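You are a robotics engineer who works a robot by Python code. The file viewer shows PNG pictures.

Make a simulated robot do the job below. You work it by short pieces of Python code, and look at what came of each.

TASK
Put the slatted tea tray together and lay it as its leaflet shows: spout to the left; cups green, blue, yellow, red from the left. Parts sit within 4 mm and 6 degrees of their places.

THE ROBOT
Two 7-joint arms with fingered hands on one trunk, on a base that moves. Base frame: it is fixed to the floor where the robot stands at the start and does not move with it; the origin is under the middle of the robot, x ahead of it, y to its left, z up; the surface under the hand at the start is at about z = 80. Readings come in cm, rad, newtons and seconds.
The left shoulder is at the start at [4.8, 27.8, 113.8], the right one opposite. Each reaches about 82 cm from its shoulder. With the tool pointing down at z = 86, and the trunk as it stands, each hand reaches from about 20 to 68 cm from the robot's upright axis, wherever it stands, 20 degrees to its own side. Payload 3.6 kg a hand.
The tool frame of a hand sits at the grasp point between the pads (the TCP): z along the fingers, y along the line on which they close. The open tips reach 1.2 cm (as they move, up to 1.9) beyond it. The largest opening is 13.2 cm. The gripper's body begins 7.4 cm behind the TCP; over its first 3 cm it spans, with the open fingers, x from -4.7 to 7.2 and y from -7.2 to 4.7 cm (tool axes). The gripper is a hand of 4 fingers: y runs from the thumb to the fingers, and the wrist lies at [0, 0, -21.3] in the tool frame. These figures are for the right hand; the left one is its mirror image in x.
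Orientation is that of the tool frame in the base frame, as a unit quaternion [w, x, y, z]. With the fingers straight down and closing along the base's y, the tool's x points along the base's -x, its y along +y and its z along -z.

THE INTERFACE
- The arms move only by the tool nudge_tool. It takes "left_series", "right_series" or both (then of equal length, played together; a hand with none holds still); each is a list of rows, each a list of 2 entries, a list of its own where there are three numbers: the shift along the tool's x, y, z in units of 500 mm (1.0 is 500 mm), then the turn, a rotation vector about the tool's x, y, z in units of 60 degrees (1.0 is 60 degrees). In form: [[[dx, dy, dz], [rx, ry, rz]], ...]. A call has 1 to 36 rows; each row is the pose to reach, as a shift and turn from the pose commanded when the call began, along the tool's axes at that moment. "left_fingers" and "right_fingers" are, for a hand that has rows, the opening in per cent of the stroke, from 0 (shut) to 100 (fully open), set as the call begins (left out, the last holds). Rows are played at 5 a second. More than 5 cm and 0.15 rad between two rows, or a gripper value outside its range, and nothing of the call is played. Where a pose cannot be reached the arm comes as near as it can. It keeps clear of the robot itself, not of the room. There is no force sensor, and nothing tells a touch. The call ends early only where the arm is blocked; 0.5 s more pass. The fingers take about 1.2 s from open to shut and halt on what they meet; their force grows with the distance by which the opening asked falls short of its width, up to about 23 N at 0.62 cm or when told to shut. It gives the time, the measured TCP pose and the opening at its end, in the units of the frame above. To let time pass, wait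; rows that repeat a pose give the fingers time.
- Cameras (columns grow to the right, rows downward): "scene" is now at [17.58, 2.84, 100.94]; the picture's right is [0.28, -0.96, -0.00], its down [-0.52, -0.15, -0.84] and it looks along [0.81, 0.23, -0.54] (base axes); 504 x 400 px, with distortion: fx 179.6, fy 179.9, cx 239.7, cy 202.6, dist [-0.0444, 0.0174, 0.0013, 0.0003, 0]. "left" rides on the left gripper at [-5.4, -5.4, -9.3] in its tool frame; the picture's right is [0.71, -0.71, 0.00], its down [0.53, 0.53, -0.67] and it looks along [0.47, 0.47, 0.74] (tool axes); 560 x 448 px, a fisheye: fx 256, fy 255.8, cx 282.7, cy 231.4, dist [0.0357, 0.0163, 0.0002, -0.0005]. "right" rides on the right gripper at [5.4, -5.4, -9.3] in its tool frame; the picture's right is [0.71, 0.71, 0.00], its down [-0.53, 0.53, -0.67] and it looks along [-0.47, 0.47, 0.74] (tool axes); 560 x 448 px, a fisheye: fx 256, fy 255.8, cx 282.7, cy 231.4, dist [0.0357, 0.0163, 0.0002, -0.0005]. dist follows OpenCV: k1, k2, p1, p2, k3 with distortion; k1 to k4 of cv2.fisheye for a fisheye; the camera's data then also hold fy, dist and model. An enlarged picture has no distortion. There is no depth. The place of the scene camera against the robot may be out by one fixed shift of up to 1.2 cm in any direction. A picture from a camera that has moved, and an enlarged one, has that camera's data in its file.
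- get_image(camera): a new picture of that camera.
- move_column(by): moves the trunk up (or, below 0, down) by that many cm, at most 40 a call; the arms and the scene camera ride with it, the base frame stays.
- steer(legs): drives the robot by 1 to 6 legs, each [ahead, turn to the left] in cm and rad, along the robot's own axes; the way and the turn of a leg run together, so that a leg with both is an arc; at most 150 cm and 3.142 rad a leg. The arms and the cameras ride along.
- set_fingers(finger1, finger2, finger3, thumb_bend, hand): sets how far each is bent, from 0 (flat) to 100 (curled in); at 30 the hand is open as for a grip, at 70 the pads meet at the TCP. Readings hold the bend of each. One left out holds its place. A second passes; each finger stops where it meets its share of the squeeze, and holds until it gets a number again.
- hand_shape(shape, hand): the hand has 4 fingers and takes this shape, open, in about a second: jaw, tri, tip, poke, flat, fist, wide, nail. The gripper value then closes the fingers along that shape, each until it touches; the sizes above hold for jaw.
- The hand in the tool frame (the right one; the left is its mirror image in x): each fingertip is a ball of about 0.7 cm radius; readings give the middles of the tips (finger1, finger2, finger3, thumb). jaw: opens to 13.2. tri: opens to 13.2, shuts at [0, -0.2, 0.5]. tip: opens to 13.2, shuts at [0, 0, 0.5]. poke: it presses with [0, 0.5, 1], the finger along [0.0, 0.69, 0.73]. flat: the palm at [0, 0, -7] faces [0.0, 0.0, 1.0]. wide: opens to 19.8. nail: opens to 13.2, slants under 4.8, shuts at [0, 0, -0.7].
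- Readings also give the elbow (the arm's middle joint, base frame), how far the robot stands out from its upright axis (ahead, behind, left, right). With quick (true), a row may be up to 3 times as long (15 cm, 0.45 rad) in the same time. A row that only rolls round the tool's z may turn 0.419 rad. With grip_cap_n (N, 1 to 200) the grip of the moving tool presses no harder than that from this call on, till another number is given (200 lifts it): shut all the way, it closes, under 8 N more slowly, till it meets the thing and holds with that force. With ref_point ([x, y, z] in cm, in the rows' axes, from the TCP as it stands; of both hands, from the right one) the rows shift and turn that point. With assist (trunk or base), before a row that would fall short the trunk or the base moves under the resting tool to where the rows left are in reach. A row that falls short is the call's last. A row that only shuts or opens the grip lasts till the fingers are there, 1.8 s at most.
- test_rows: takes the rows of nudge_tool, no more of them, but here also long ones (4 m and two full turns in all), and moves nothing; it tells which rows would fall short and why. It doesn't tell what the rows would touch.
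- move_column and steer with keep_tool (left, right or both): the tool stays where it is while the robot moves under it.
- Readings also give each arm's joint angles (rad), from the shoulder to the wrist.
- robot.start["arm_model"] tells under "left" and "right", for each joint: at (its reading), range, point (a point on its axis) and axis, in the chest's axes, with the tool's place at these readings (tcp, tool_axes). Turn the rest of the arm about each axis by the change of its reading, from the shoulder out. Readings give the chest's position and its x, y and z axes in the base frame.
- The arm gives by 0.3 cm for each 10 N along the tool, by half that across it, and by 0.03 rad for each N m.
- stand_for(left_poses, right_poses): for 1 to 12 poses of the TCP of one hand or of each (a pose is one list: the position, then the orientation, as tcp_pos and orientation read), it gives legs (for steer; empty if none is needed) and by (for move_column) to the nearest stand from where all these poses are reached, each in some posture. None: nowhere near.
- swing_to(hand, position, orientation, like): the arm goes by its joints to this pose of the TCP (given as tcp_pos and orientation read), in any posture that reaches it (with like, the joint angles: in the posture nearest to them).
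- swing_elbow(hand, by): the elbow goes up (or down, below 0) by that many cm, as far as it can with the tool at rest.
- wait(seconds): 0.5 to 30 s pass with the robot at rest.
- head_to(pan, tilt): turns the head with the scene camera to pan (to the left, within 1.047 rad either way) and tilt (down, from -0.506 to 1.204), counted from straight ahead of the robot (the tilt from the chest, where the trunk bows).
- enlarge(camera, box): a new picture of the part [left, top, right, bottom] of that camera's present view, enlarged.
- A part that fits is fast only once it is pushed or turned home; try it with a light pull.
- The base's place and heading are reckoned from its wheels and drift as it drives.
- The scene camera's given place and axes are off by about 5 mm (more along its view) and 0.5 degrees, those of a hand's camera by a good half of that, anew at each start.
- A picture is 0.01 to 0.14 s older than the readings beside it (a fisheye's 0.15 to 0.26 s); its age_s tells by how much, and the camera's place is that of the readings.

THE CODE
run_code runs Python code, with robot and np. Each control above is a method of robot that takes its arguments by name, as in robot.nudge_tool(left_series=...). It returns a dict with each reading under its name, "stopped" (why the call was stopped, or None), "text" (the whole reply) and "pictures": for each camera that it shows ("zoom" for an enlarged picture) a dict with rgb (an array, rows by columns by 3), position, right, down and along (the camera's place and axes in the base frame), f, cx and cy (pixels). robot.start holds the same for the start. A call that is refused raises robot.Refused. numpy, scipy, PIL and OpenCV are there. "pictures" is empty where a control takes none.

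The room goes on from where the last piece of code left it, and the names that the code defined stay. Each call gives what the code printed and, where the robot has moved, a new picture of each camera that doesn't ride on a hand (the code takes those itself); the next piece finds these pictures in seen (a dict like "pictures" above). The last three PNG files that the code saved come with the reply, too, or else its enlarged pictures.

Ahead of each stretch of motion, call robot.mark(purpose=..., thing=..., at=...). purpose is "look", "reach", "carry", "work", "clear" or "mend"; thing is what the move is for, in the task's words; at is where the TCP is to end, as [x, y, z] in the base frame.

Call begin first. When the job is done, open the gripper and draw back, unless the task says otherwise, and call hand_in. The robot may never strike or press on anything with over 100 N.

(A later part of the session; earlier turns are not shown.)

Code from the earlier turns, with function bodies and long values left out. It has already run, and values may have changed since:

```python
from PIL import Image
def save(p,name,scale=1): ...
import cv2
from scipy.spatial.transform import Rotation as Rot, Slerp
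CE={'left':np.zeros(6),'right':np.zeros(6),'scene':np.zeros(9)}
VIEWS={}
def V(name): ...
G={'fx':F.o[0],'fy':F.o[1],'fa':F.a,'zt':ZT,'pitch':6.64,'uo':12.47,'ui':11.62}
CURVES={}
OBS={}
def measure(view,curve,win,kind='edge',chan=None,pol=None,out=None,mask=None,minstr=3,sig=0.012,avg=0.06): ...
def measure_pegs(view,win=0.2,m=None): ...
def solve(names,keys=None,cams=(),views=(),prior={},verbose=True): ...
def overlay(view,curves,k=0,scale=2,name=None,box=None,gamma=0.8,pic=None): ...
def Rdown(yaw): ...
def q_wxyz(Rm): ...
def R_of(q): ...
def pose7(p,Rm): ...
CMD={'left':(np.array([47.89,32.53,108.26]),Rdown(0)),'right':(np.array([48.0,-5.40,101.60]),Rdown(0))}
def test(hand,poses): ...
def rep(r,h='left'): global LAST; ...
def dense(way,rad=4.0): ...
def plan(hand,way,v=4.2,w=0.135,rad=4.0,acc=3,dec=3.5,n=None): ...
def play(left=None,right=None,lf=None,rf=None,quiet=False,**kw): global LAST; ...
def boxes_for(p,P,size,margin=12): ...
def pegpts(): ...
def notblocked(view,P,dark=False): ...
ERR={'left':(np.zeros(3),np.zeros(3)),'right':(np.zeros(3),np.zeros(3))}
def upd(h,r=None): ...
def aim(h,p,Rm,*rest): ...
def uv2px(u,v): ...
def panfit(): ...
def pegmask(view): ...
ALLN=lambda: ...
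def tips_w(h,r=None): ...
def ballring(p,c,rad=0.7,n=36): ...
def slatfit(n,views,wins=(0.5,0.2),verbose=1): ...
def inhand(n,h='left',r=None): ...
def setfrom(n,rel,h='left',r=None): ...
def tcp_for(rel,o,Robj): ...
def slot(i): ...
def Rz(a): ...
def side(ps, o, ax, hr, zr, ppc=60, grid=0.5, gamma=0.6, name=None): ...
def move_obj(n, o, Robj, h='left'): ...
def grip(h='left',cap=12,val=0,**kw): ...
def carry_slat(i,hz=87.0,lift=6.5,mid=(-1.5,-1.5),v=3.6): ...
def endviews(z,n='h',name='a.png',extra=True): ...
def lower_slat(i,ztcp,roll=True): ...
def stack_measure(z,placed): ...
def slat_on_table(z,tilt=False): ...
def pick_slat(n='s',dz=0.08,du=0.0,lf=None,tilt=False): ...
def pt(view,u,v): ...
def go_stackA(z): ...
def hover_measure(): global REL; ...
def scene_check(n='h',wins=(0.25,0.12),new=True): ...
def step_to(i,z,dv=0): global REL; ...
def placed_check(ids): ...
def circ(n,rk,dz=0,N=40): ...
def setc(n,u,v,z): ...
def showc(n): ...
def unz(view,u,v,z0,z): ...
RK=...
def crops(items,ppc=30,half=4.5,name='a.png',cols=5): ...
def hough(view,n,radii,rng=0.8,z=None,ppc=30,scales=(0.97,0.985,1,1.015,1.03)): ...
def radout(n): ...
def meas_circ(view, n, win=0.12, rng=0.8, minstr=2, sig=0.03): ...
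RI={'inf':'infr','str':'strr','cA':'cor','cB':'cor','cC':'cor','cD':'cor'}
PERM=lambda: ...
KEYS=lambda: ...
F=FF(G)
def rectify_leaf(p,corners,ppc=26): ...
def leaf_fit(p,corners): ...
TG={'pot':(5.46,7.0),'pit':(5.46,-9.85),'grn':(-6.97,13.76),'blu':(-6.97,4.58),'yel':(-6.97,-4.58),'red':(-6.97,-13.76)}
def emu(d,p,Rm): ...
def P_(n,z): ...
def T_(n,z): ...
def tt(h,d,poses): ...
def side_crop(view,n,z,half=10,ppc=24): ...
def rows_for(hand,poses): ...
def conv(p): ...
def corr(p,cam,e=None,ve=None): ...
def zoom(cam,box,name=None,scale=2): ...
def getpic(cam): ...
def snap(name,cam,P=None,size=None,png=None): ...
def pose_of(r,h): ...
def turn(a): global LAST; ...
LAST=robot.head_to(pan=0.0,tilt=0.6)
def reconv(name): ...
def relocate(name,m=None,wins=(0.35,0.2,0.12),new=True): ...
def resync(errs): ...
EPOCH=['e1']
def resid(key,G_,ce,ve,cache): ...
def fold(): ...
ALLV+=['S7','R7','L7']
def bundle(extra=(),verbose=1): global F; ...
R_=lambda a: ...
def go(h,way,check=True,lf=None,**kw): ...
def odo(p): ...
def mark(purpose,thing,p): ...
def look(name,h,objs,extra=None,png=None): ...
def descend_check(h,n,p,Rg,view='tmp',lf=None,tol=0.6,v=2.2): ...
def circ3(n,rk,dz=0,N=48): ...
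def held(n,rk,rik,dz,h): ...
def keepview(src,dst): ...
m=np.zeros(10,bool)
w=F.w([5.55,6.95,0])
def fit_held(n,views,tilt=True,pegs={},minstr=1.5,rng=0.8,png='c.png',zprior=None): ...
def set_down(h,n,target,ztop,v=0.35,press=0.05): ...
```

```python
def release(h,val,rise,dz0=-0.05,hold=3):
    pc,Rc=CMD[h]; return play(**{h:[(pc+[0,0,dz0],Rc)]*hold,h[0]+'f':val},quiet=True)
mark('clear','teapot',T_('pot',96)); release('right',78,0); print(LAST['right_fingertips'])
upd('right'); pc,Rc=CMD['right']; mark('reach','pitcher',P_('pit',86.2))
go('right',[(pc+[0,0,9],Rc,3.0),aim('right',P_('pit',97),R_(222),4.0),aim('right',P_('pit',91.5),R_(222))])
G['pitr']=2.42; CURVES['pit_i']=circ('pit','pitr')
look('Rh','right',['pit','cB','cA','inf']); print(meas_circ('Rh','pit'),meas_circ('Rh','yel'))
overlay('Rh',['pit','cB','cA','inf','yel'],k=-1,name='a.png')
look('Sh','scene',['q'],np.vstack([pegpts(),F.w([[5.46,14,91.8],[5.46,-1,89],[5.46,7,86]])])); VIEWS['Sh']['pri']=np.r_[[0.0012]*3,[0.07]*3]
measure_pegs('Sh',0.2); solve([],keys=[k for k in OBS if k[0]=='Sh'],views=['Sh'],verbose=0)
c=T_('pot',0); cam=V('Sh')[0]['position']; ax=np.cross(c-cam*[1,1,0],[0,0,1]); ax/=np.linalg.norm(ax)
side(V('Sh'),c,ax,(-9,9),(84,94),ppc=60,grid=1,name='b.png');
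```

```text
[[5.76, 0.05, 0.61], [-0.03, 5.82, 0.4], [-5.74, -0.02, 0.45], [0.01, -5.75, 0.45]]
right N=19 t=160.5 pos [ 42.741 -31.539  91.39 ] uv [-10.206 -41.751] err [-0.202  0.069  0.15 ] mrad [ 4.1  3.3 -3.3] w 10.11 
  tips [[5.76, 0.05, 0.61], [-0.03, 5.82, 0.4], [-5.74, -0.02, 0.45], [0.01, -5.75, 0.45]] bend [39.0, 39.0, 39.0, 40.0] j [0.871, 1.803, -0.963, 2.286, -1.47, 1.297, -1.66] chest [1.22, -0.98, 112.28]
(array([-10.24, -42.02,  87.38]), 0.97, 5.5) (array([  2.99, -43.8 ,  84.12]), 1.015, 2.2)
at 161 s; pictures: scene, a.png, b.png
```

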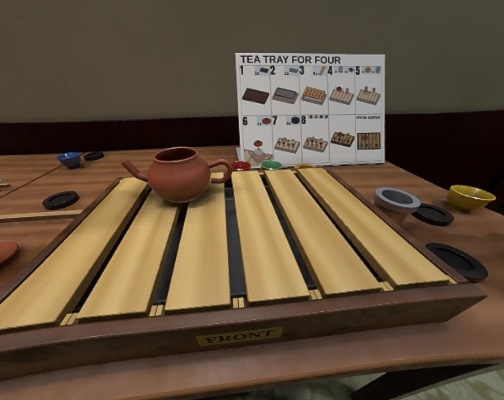

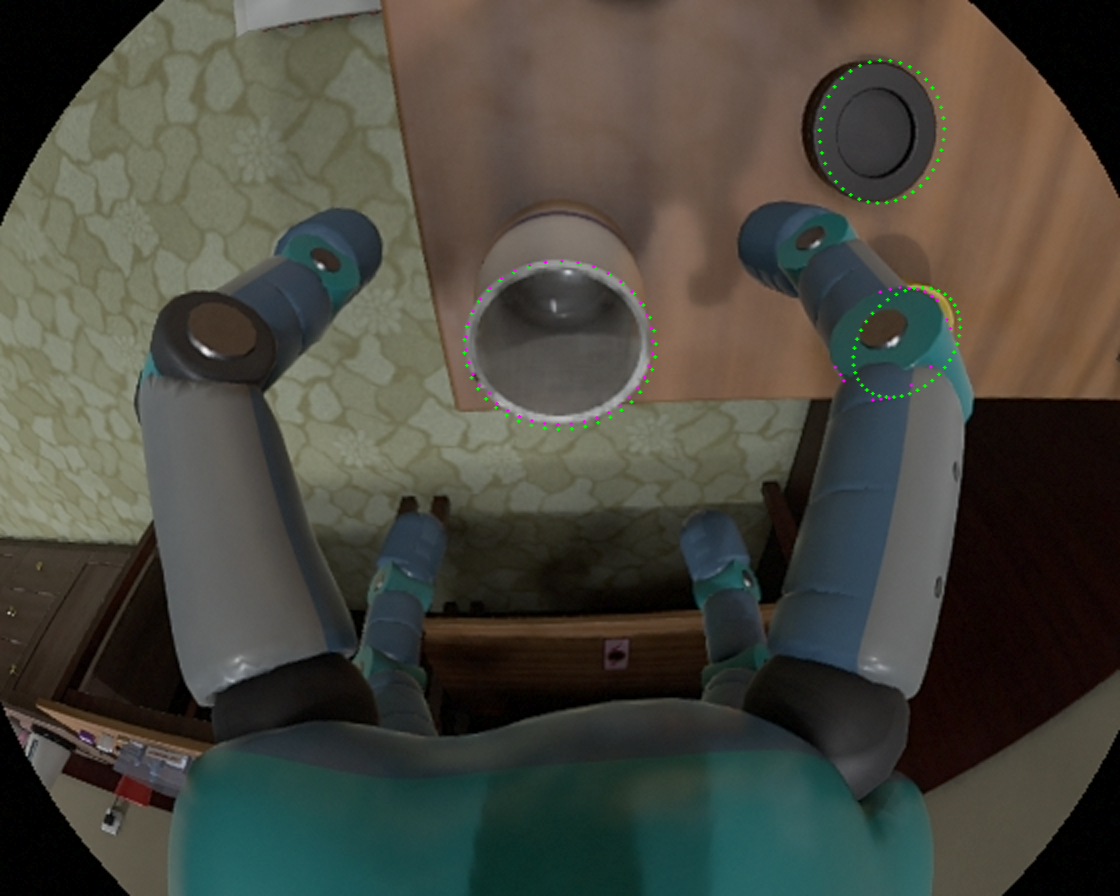

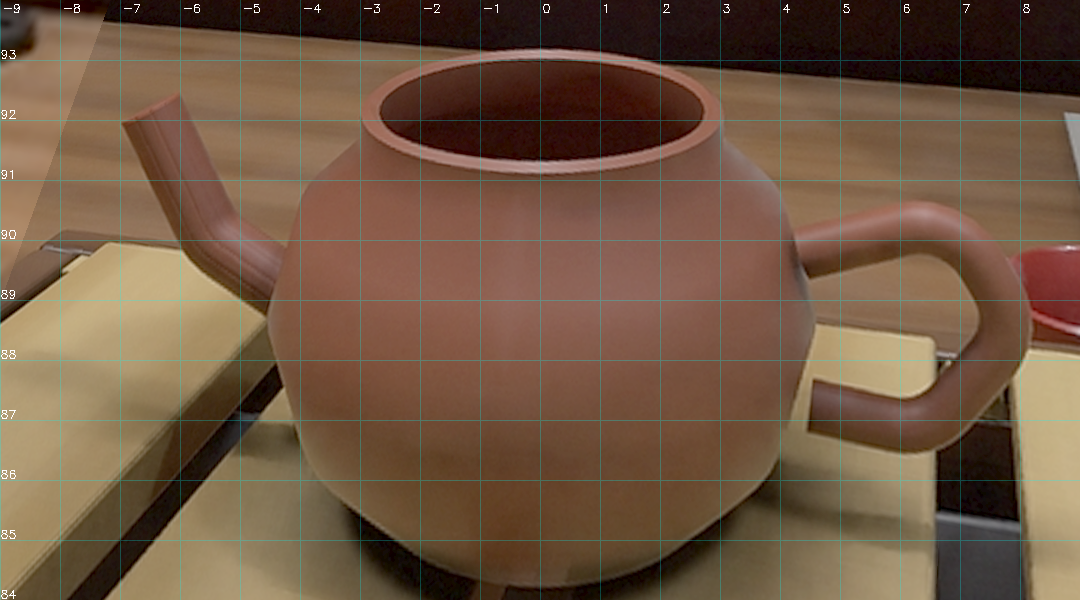

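```python
G['pitR']=2.70; RI['pit']='pitr'
descend_check('right','pit',P_('pit',86.1),R_(222))
r=grip('right',cap=12); upd('right'); t=np.array(r['right_fingertips']); assert np.all(np.abs(np.hypot(t[:,0],t[:,1])-3.1)<0.6)
dzq=G['pitz']-pose_of(LAST,'right')[0][2]; print(dzq)
p1,R1=CMD['right']; mark('carry','pitcher',T_('pit',91.9)); tp=T_('pit',0)
go('right',[(np.r_[p1[:2],95.5],R1,4.0),aim('right',tp+[0,0,96],R_(222),3.0),aim('right',tp+[0,0,92.6],R_(222))],v=3.6)
held('q','pitR','pitr',dzq,'right')
look('Rh','right',['q'],pegpts()); look('Sh','scene',['q'],pegpts())
m=np.zeros(10,bool); m[[1,2,6,7]]=True; print(pegmask('Rh'))
fit_held('q',['Rh','Sh'],pegs={'Rh':m&pegmask('Rh'),'Sh':pegmask('Sh')}); overlay('Rh',['q','groove'],k=-1,name='a.png'); print(F.l(pose_of(LAST,'right')[0]))
```

```text
right N=6 t=162.1 pos [ 42.811 -31.749  86.13 ] uv [-10.223 -41.972] err [-0.176  0.006  0.18 ] mrad [ 5.8  4.3 -5.4] w 10.11 
  tips [[5.76, 0.05, 0.61], [-0.03, 5.82, 0.4], [-5.74, -0.02, 0.45], [0.01, -5.75, 0.45]] bend [39.0, 39.0, 39.0, 40.0] j [0.778, 1.724, -1.025, 2.258, -1.618, 1.211, -1.627] chest [1.23, -0.98, 112.28]
seen [-10.13 -41.91  87.65] 0.985 4.7
right N=1 t=165.0 pos [ 42.821 -31.749  86.12 ] uv [-10.214 -41.976] err [-0.166  0.006  0.17 ] mrad [ 4.1  3.3 -5.4] w 5.09 
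  tips [[3.21, -0.01, 0.51], [0.02, 2.86, 0.51], [-3.08, 0.01, 0.5], [0.04, -3.33, 0.52]] bend [55.0, 56.0, 56.0, 54.0] j [0.778, 1.724, -1.025, 2.258, -1.618, 1.211, -1.627] chest [1.23, -0.98, 112.28]
1.6459209448017447
right N=17 t=168.9 pos [44.7    3.921 92.69 ] uv [ 5.35  -9.825] err [-0.277 -0.013  0.26 ] mrad [ 2.9 -2.3  2.5] w 5.07 
  tips [[3.14, 0.05, 0.54], [0.02, 2.86, 0.51], [-3.08, 0.01, 0.5], [0.04, -3.22, 0.49]] bend [55.0, 56.0, 56.0, 54.0] j [1.428, 0.613, -1.14, 1.717, -1.639, 1.67, -1.044] chest [1.39, -0.98, 111.93]
[False  True False False False False  True False False False]
[(array([ 5.48, -9.69, 94.34]), 1, 4.6), (array([ 5.35, -9.69, 94.51]), 1.03, 3.0)]
qx=44.746(0.007) qy=4.168(0.006) qz=94.454(0.005) qtx=0.036(0.002) qty=-0.009(0.002)
Rh/q:48,0.017 Rh/q_i:35,0.031 Sh/q:38,0.039 Sh/q_i:38,0.027
q base [44.746  4.168 94.454] uv [ 5.488 -9.616]
tilt deg (about u, v) [ 1.708 -1.249]
[ 5.35  -9.825 92.69 ]
at 169 s; pictures: scene, c.png, a.png
```

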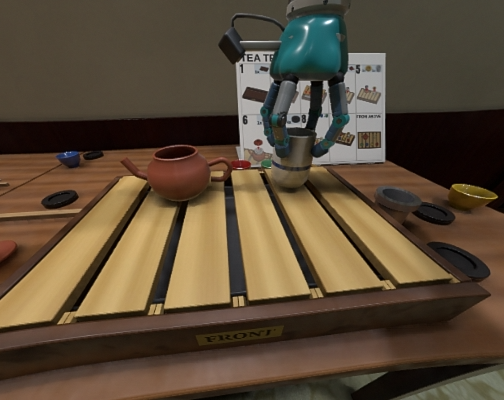

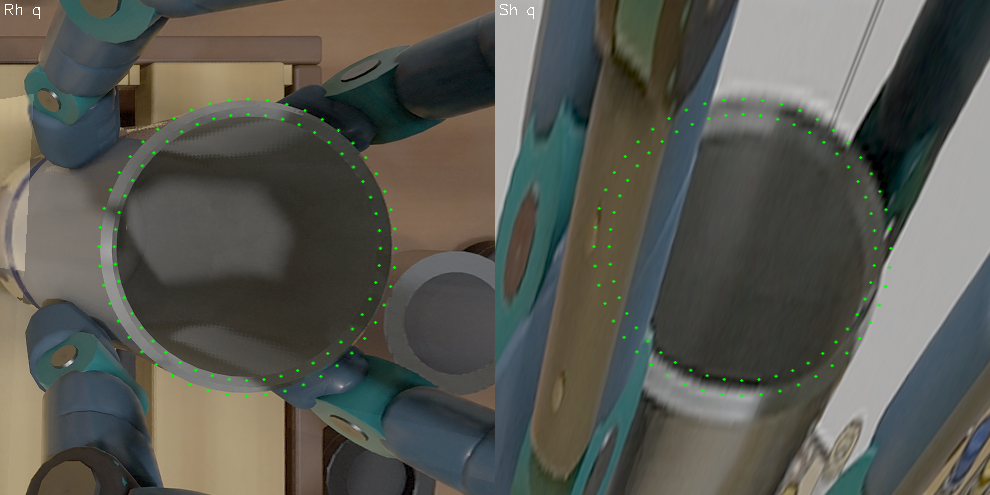

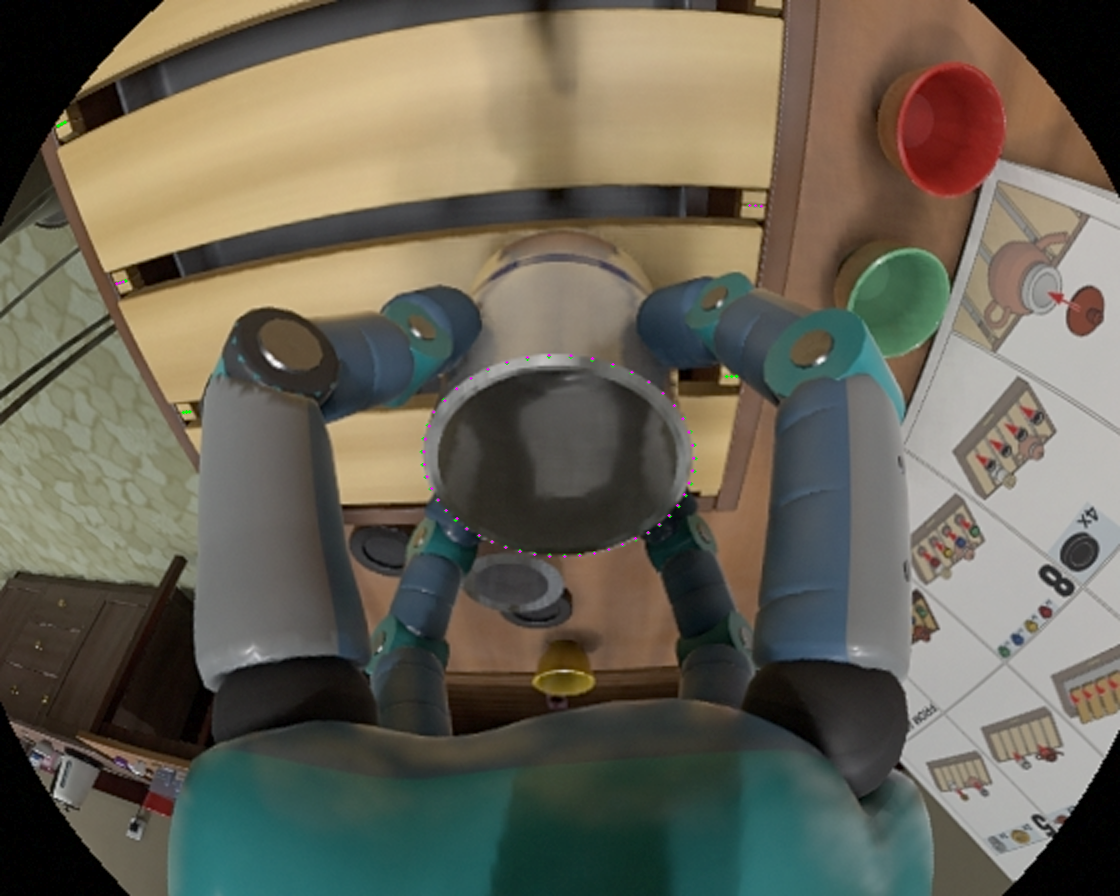

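```python
w=F.w([5.45,-9.68,0]); G['qx'],G['qy'],G['qz']=w[0],w[1],94.37
set_down('right','q',TG['pit'],93.52); G['qtx']=G['qty']=0.
look('Rh','right',['q'],pegpts()); look('Sh','scene',['q'],np.vstack([pegpts(),F.w([[5.46,-9.85,86],[5.46,-9.85,89]])]))
m=np.zeros(10,bool); m[[0,1,5,6,7]]=True
fit_held('q',['Rh','Sh'],tilt=False,pegs={'Rh':m,'Sh':pegmask('Sh')}); print(VIEWS['Rh']['ve'],F.l(pose_of(LAST,'right')[0]))
def sideview(n,hr=(-5,5),zr=(84,96),ppc=60,name='b.png',view='Sh'):
    c=T_(n,0); cam=V(view)[0]['position']; ax=np.cross(c-cam*[1,1,0],[0,0,1]); ax/=np.linalg.norm(ax)
    return side(V(view),c,ax,hr,zr,ppc=ppc,grid=1,name=name)
sideview('pit');
```

```text
right N=6 t=170.6 pos [44.86   3.762 91.78 ] uv [  5.436 -10.035] err [-0.192 -0.02   0.25 ] mrad [3.5 0.5 2.5] w 5.07 
  tips [[3.15, 0.0, 0.43], [0.02, 2.86, 0.51], [-3.08, 0.01, 0.5], [0.04, -3.22, 0.49]] bend [55.0, 56.0, 56.0, 54.0] j [1.414, 0.614, -1.148, 1.719, -1.651, 1.658, -1.049] chest [1.37, -0.98, 111.94]
q base [44.896  3.934 93.46 ] uv [ 5.536 -9.889]
[(array([ 5.54, -9.96, 93.46]), 1, 4.8), (array([  5.83, -10.39,  93.56]), 1.015, 3.3)]
qx=44.889(0.006) qy=3.971(0.006) qz=93.577(0.005)
Rh/q:48,0.016 Rh/q_i:37,0.031 Sh/q:36,0.043 Sh/q_i:36,0.021
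q base [44.889  3.971 93.577] uv [ 5.543 -9.853]
[ 0.001 -0.     0.003  0.017 -0.069  0.041] [  5.436 -10.035  91.78 ]
at 171 s; pictures: scene, c.png, b.png
```

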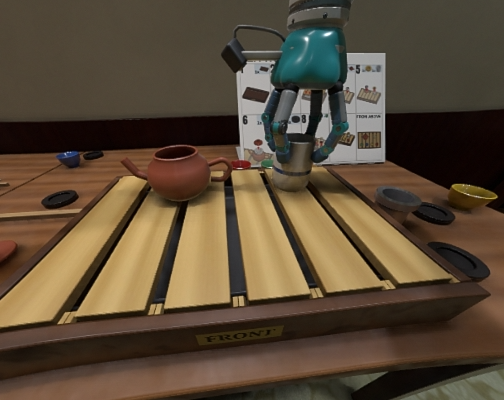

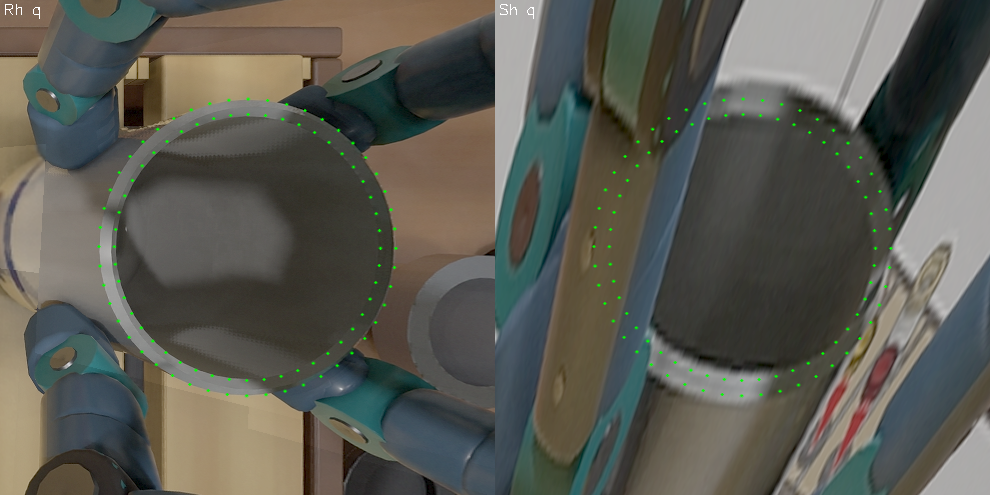

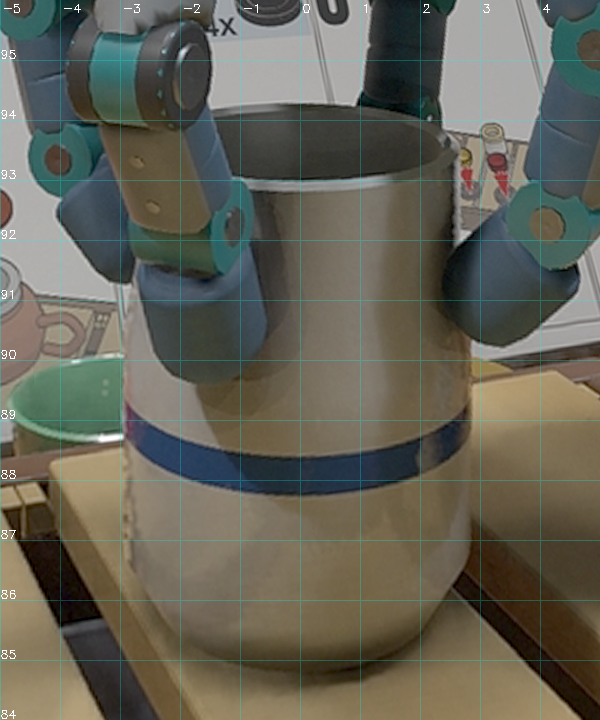

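```python
mark('clear','pitcher',T_('pit',97)); release('right',60,0,dz0=-0.08); print(LAST['right_fingertips'])
upd('right'); pc,Rc=CMD['right']; mark('reach','infuser',P_('inf',85.35))
go('right',[(pc+[0,0,5.5],Rc,2.0),aim('right',P_('inf',96),R_(225),3.0),aim('right',P_('inf',88.5),R_(225))])
look('Rh','right',['inf','cA','cB']); print(meas_circ('Rh','inf'),meas_circ('Rh','cA'),meas_circ('Rh','cB'))
overlay('Rh',['pit','cB','cA','inf','yel'],k=-1,name='a.png')
def scene_fix(P):
    snap('Sh','scene',np.vstack([pegpts(),P])); VIEWS['Sh']['epoch']=EPOCH[0]; VIEWS['Sh']['pri']=np.r_[[0.0012]*3,[0.07]*3]
    measure_pegs('Sh',0.2); solve([],keys=[k for k in OBS if k[0]=='Sh'],views=['Sh'],verbose=0)
scene_fix(np.vstack([CURVES['q'](G)[0],F.w([[5.46,-9.85,86],[5.46,-9.85,89]])])); sideview('pit');
```

```text
[[4.64, 0.02, 0.5], [0.01, 4.63, 0.47], [-4.53, 0.01, 0.52], [-0.03, -4.6, 0.53]]
right N=10 t=174.6 pos [ 47.935 -12.888  88.47 ] uv [  1.814 -26.573] err [-0.163 -0.079  0.24 ] mrad [1.2 3.8 0.2] w 7.8 
  tips [[4.64, 0.02, 0.5], [0.01, 4.63, 0.47], [-4.53, 0.01, 0.52], [-0.03, -4.6, 0.53]] bend [46.0, 46.0, 46.0, 46.0] j [1.15, 1.084, -1.068, 1.993, -1.669, 1.578, -1.332] chest [1.38, -0.98, 111.93]
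(array([  1.9 , -26.57,  84.98]), 0.97, 4.7) (array([  2.24, -36.12,  80.83]), 0.97, 4.9) (array([ -7.06, -28.57,  81.09]), 0.985, 3.0)
at 175 s; pictures: scene, a.png, b.png
```

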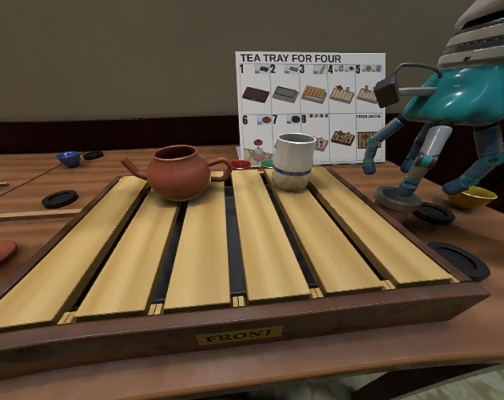

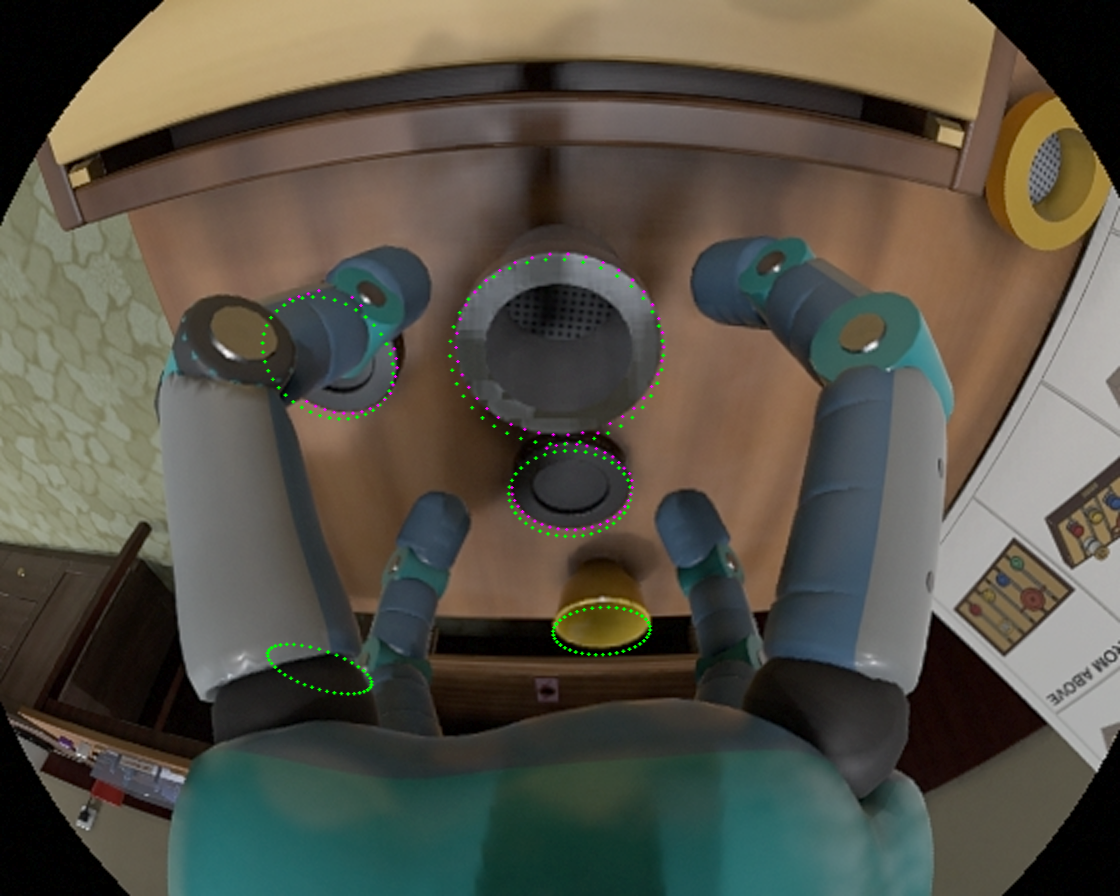

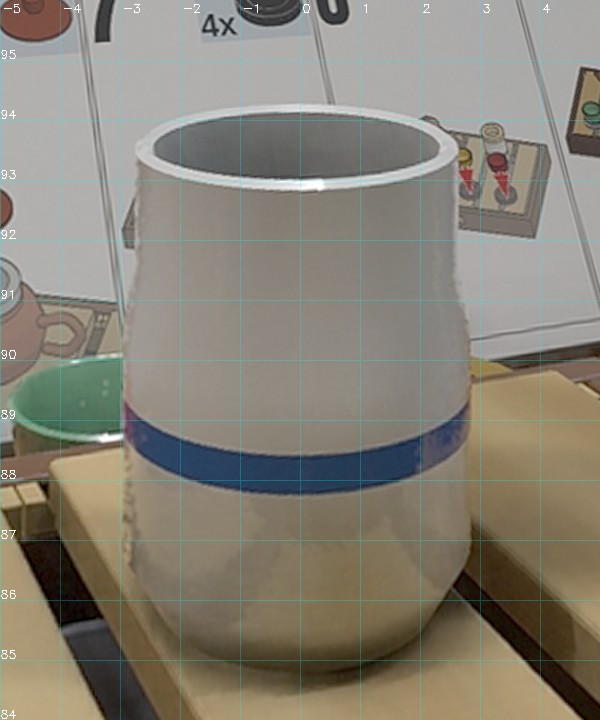

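```python
import inspect
look('tmp','right',['inf'],png='a.png'); print(meas_circ('tmp','inf')); showc('inf')
p=getpic('scene'); save(p,'b.png',2)
p=getpic('left'); save(p,'c.png',2)
print(CMD['right'][0],ERR['right'],LAST['right_fingertips'])
print({k:round(float(v),3) for k,v in G.items()})
```

```text
(array([  1.9 , -26.57,  84.98]), 0.97, 4.7)
inf base [ 47.946 -12.939  85.36 ] uv [  1.805 -26.625]
[ 48.098 -12.808  88.23 ] (array([-0.163, -0.079,  0.24 ]), array([0.001, 0.004, 0.   ])) [[4.64, 0.02, 0.5], [0.01, 4.63, 0.47], [-4.53, 0.01, 0.52], [-0.03, -4.6, 0.53]]
{'fx': 35.959, 'fy': 10.903, 'fa': 0.398, 'zt': 85.55, 'pitch': 6.597, 'uo': 12.282, 'ui': 11.48, 'panL': 36.358, 'panW': 20.088, 'slL': 24.312, 'slW': 5.127, 'panx': 60.641, 'pany': 43.502, 'panz': 82.814, 'pana': 1.969, 'panp': 0.0, 'panr': 0.0, 'B3x': 48.499, 'B3y': 33.322, 'B3z': 83.814, 'B3a': 1.969, 'B3p': 0.0, 'B3r': 0.0, 'pn2x': 35.839, 'pn2y': 10.767, 'pn2z': 83.834, 'pn2a': 1.973, 'pn2p': 0.0, 'pn2r': 0.0, 'zfl': 81.299, 'vi': 19.753, 'zle': 84.4, 'vo': 20.95, 'uout': 13.45, 'hx': 29.628, 'hy': 26.009, 'hz': 85.954, 'ha': 0.399, 'hp': -0.004, 'hr': 0.011, 'sx': 30.525, 'sy': 56.886, 'sz': 82.265, 'sa': 0.408, 'sp': 0.07, 'sr': 0.002, 'p2x': 37.28, 'p2y': 7.761, 'p2z': 86.082, 'p2a': 0.4, 'p2p': 0.001, 'p2r': -0.001, 'p1x': 39.807, 'p1y': 1.78, 'p1z': 85.995, 'p1a': 0.405, 'p1p': -0.003, 'p1r': -0.0, 'Ax': 30.061, 'Ay': 57.073, 'Az': 84.615, 'Aa': 0.4, 'Ap': 0.062, 'Ar': 0.007, 'p0x': 42.467, 'p0y': -4.283, 'p0z': 85.98, 'p0a': 0.408, 'p0p': -0.004, 'p0r': -0.003, 'p3x': 34.741, 'p3y': 13.801, 'p3z': 86.043, 'p3a': 0.4, 'p3p': -0.001, 'p3r': -0.003, 'p4x': 32.203, 'p4y': 19.929, 'p4z': 86.03, 'p4a': 0.396, 'p4p': -0.001, 'p4r': -0.005, 'potR': 2.94, 'infR': 2.939, 'infr': 2.084, 'strR': 2.937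, 'strr': 1.786, 'cupR': 2.598, 'coR': 2.759, 'cor': 1.771, 'pitR': 2.7, 'potx': 65.859, 'poty': -16.647, 'potz': 86.578, 'infx': 47.946, 'infy': -12.939, 'infz': 85.36, 'strx': 61.896, 'stry': 0.492, 'strz': 82.585, 'yelx': 56.517, 'yely': -28.037, 'yelz': 83.874, 'cAx': 51.927, 'cAy': -21.455, 'cAz': 81.333, 'cBx': 40.414, 'cBy': -18.318, 'cBz': 81.334, 'pitx': 42.786, 'pity': -31.686, 'pitz': 87.766, 'grnx': 58.443, 'grny': 8.701, 'grnz': 83.875, 'redx': 56.05, 'redy': 15.739, 'redz': 83.875, 'cDx': 57.227, 'cDy': 66.368, 'cDz': 81.34, 'blux': 49.8, 'bluy': 64.803, 'bluz': 83.87, 'cCx': 35.764, 'cCy': 48.143, 'cCz': 81.322, 'lidx': 22.436, 'lidy': 41.349, 'lidz': 81.289, 'dx': 0.0, 'dy': 0.0, 'da': 0.0, 'lidR': 2.906, 'potr': 2.67, 'qx': 44.889, 'qy': 3.971, 'qz': 93.577, 'qtx': 0.0, 'qty': 0.0, 'pitr': 2.42}
at 175 s; pictures: a.png, b.png, c.png
```

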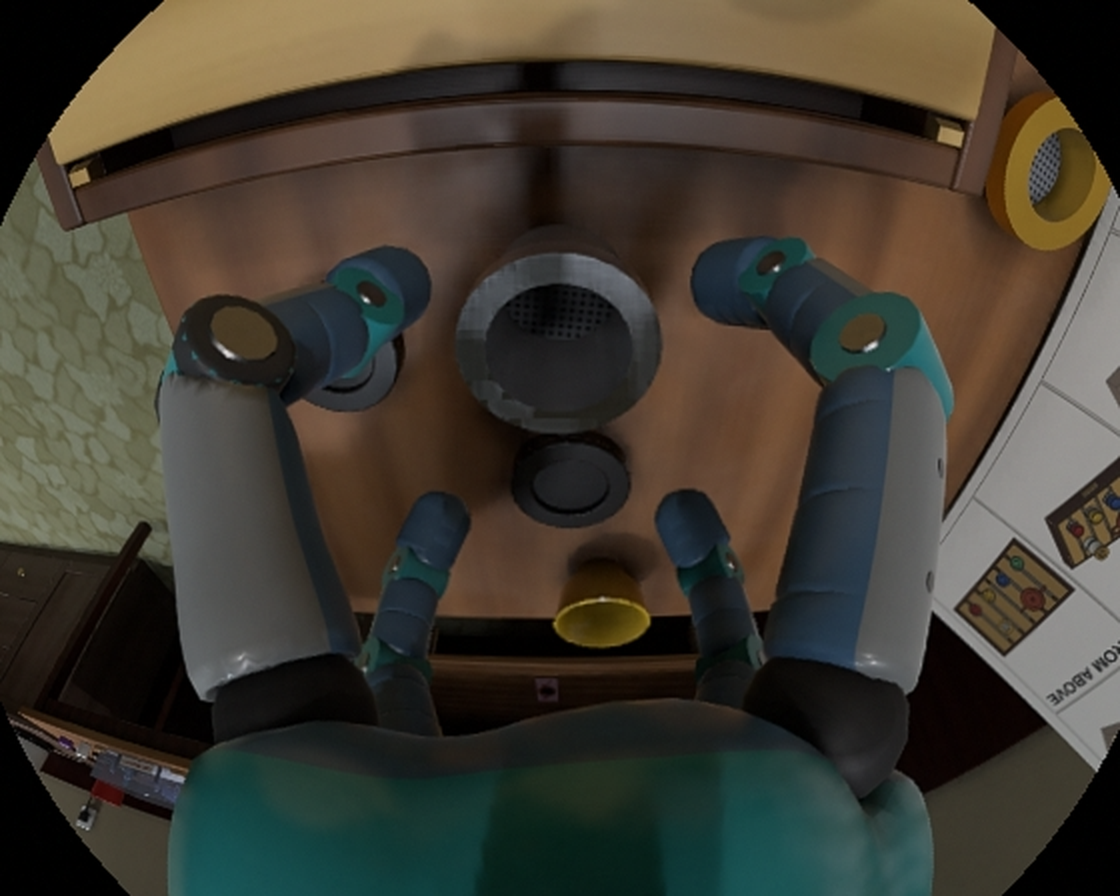

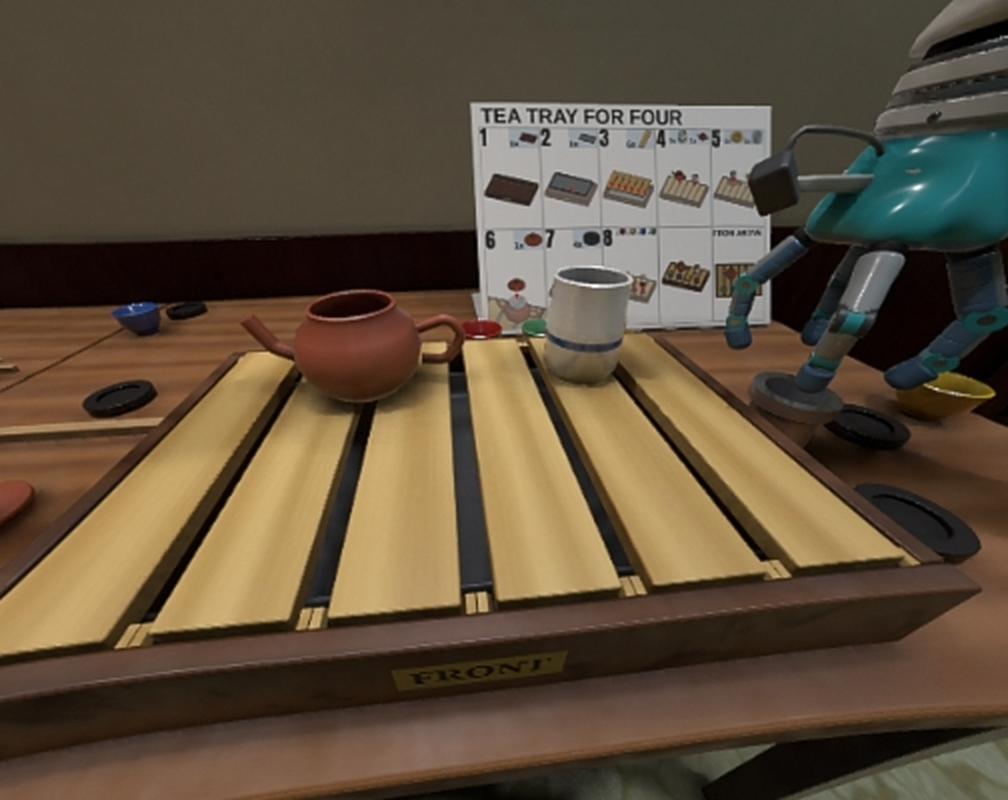

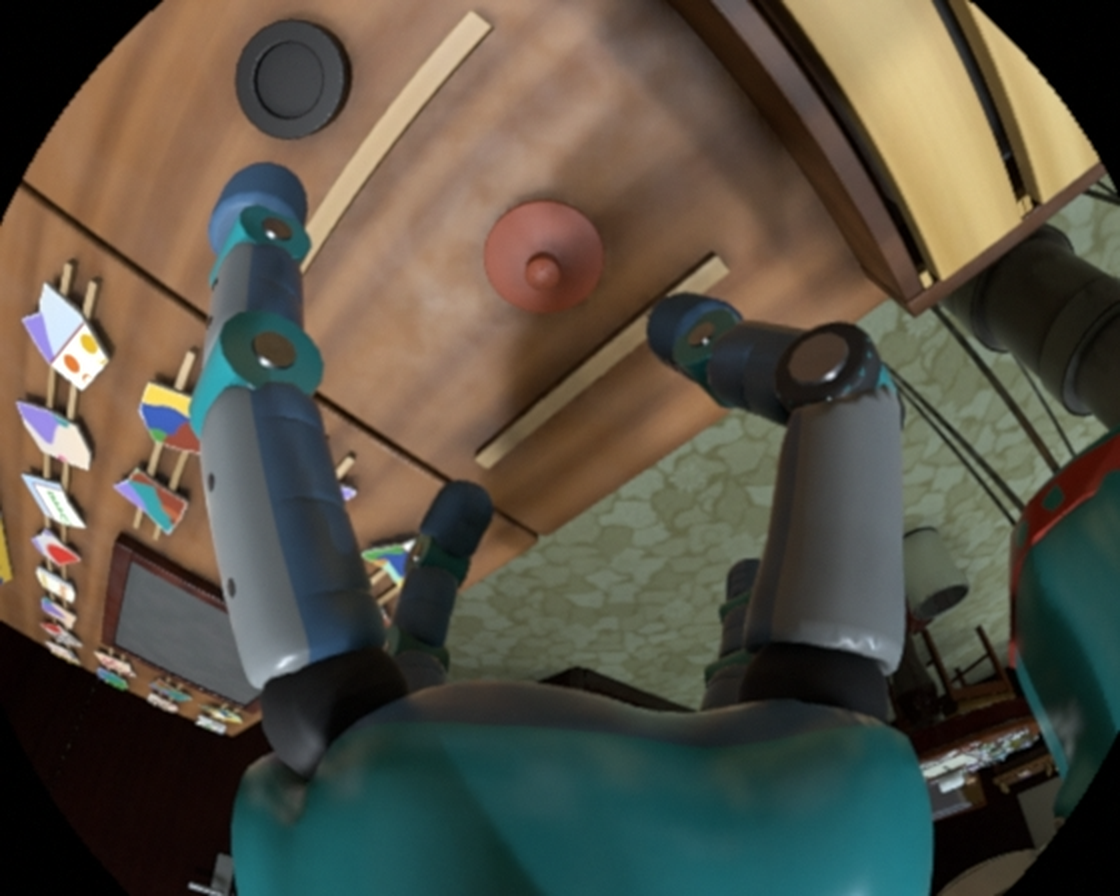

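```python
p=F.w([1.83,-26.6,85.22]); mark('reach','infuser',p)
descend_check('right','inf',p,R_(225))
r=grip('right',cap=10)
look('Rh','right',['inf'],png='a.png'); print(meas_circ('Rh','inf'))
```

```text
right N=5 t=175.9 pos [ 47.915 -12.888  85.2  ] uv [  1.796 -26.566] err [-0.208 -0.061  0.22 ] mrad [-0.4  9.9 -2.2] w 7.8 
  tips [[4.64, 0.02, 0.5], [0.01, 4.63, 0.47], [-4.53, 0.01, 0.52], [-0.03, -4.6, 0.53]] bend [46.0, 46.0, 46.0, 46.0] j [1.112, 1.063, -1.124, 1.969, -1.731, 1.513, -1.339] chest [1.38, -0.93, 112.01]
seen [  1.9  -26.6   85.22] 0.985 4.1
right N=1 t=177.4 pos [ 47.925 -12.888  85.22 ] uv [  1.805 -26.57 ] err [-0.198 -0.061  0.24 ] mrad [-0.4  9.9 -2.2] w 5.44 
  tips [[3.3, 0.04, 0.51], [0.03, 3.31, 0.56], [-3.43, -0.01, 0.53], [-0.01, -3.24, 0.55]] bend [54.0, 54.0, 54.0, 53.0] j [1.112, 1.063, -1.124, 1.97, -1.731, 1.513, -1.339] chest [1.38, -0.93, 112.01]
(array([  2.  , -26.66,  85.36]), 1, 4.2)
at 177 s; pictures: scene, a.png
```

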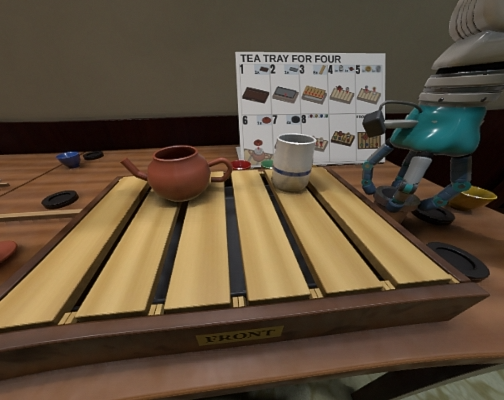

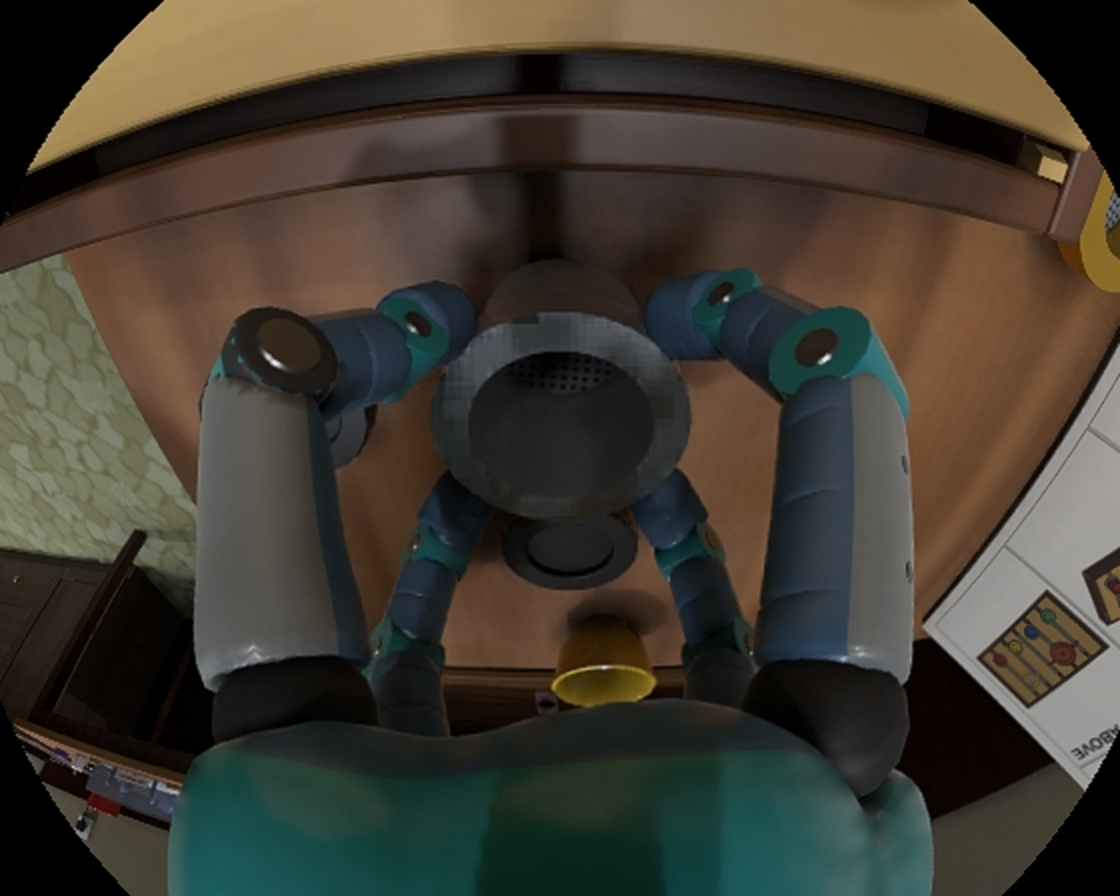

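```python
tp=F.w([5.43,6.99,93.3]); mark('carry','infuser',tp)
Rg=R_(225)
way=[aim('right',F.w([1.8,-26.6,100.3]),Rg,6.0),aim('right',F.w([5.4,3.5,100.5]),Rg,3.0),aim('right',F.w([5.43,6.99,98.4]),Rg)]
pl=plan('right',way); print(np.array([F.l(q[0]) for q in pl]).round(1))
print(test('right',pl+[aim('right',tp,Rg)]))
```

```text
[[  2.  -26.6  85.7]
 [  2.  -26.6  87.7]
 [  2.  -26.6  91. ]
 [  2.  -26.6  95. ]
 [  2.2 -25.1  98.7]
 [  2.6 -21.4 100.1]
 [  3.1 -17.5 100.1]
 [  3.6 -13.5 100.2]
 [  4.1  -9.5 100.2]
 [  4.5  -5.5 100.2]
 [  5.   -1.5 100.2]
 [  5.4   2.3 100.1]
 [  5.6   5.   99.3]
 [  5.6   6.5  98.5]
 [  5.6   7.   98.2]]
every row is in reach
right fingertips at the last pose, as now bent (base frame): [[39.6, 22.6, 93.0], [41.5, 18.3, 93.0], [37.1, 16.4, 92.9], [35.3, 20.8, 92.9]]
at 177 s; pictures: scene
```

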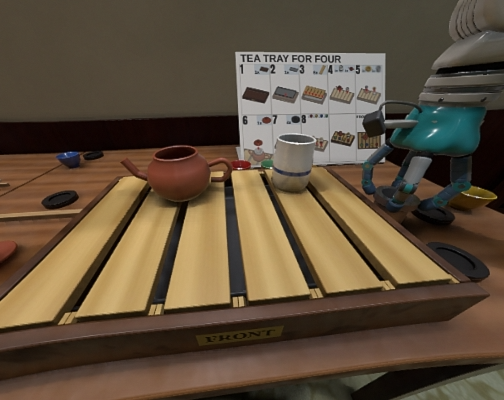

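```python
r=play(right=pl); upd('right')
held('q','infR','infr',0.14,'right')
G.update(potx=F.w([5.43,6.99,0])[0],poty=F.w([5.43,6.99,0])[1],potz=92.29,pottx=0.,potty=0.)
CURVES['pot']=circ3('pot','potR'); CURVES['pot_i']=circ3('pot','potr'); RK['pot']='potR'; RI['pot']='potr'
look('Rh','right',['q','pot'],pegpts(),png='a.png')
scene_fix(np.vstack([CURVES['q'](G)[0],CURVES['pot'](G)[0]]))
sideview('pot',hr=(-7,7),zr=(88,101),ppc=60,name='b.png')
print(pegmask('Rh'))
```

```text
right N=15 t=180.9 pos [38.456 19.54  98.44 ] uv [5.65  6.992] err [-0.006  0.027  0.26 ] mrad [ 2.9  5.  -3.3] w 5.43 
  tips [[3.18, -0.02, 0.57], [0.03, 3.31, 0.56], [-3.26, 0.03, 0.46], [-0.01, -3.24, 0.55]] bend [55.0, 54.0, 54.0, 54.0] j [1.758, 0.171, -1.201, 1.234, -1.499, 1.651, -1.038] chest [1.37, -0.94, 111.82]
[False False False  True  True False False False  True  True]
at 181 s; pictures: scene, a.png, b.png
```

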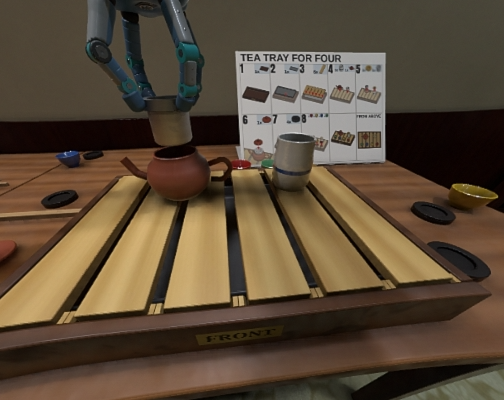

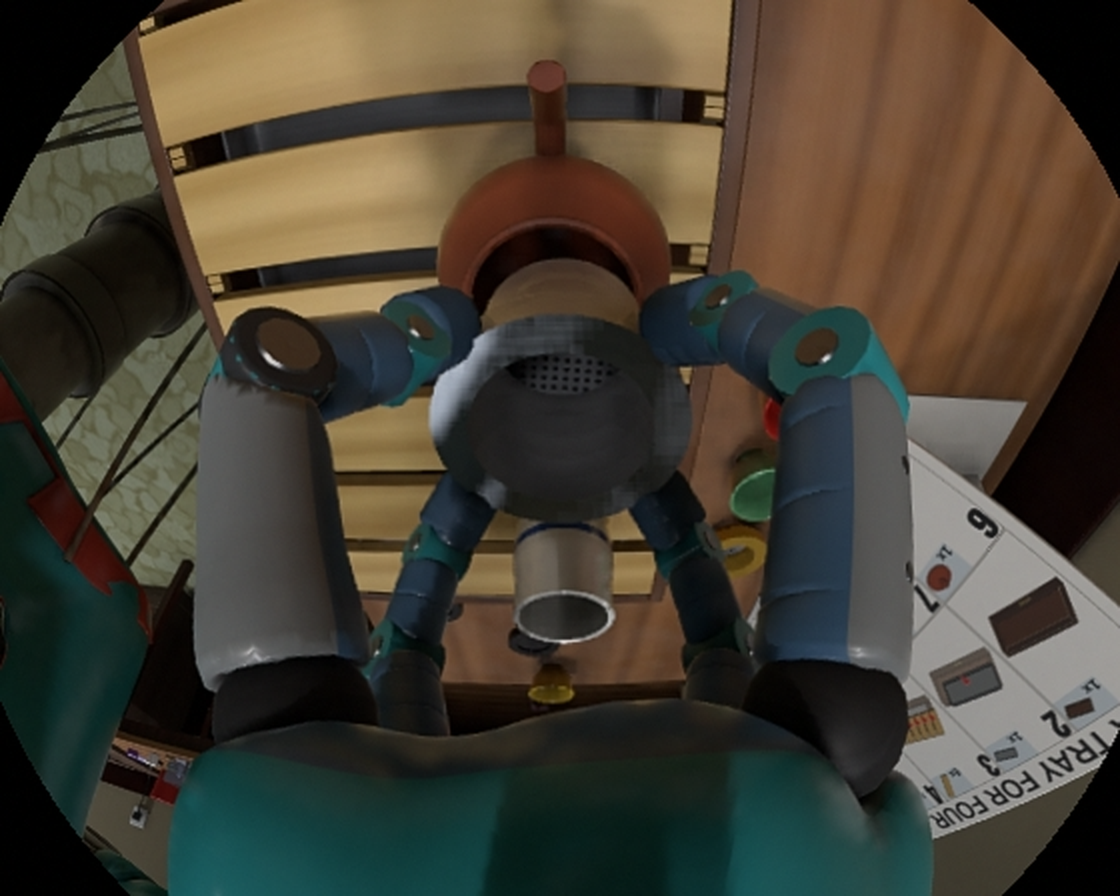

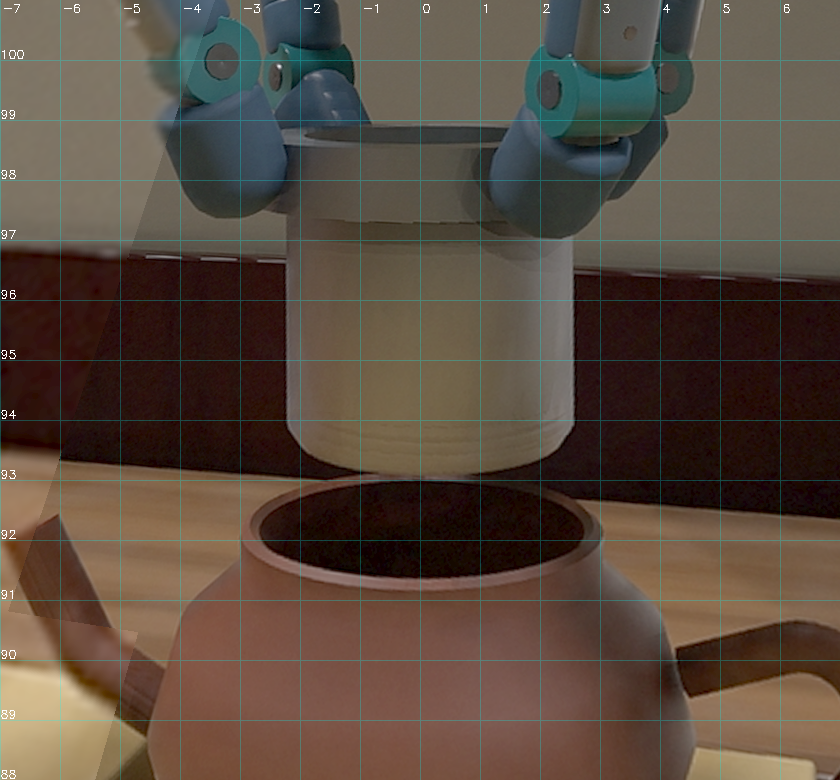

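```python
G['qz']=98.72
fit_held('q',['Rh'],tilt=False,pegs={'Rh':pegmask('Rh')},zprior=(98.72,0.05),png=None)
a=side_crop('Rh','pot',92.29,half=5,ppc=60)
l=F.l([G['potx'],G['poty'],0])
for c in('pot','pot_i'):
    for q in F.l(CURVES[c](G)[0]): cv2.circle(a,(int(((l[1]+5-q[1])*60-0.5)*8),int(((l[0]+5-q[0])*60-0.5)*8)),9,(0,255,0),-1,cv2.LINE_AA,3)
b=side_crop('Rh','q',G['qz'],half=5,ppc=60); l=F.l([G['qx'],G['qy'],0])
for c in('q','q_i'):
    for q in F.l(CURVES[c](G)[0]): cv2.circle(b,(int(((l[1]+5-q[1])*60-0.5)*8),int(((l[0]+5-q[0])*60-0.5)*8)),9,(0,255,0),-1,cv2.LINE_AA,3)
Image.fromarray(np.hstack([a,b])).save('a.png')
side(V('Rh'),F.w([5.43,6.99+2.38,0]),F.R[:,0] if not isinstance(F.R,Rot) else F.R.as_matrix()[:,0],(-5,5),(88,100),ppc=60,grid=1,name='b.png')
print(F.l(V('Sh')[0]['position']),F.l(V('Rh')[0]['position']))
```

```text
[(array([ 5.68,  6.87, 98.85]), 1.015, 3.9)]
qx=38.531(0.007) qy=19.430(0.011) qz=98.844(0.014)
Rh/q:44,0.008 Rh/q_i:33,0.008
q base [38.531 19.43  98.844] uv [5.678 6.862]
[-19.204   0.507 100.24 ] [  5.758  13.979 107.725]
at 181 s; pictures: a.png, b.png
```

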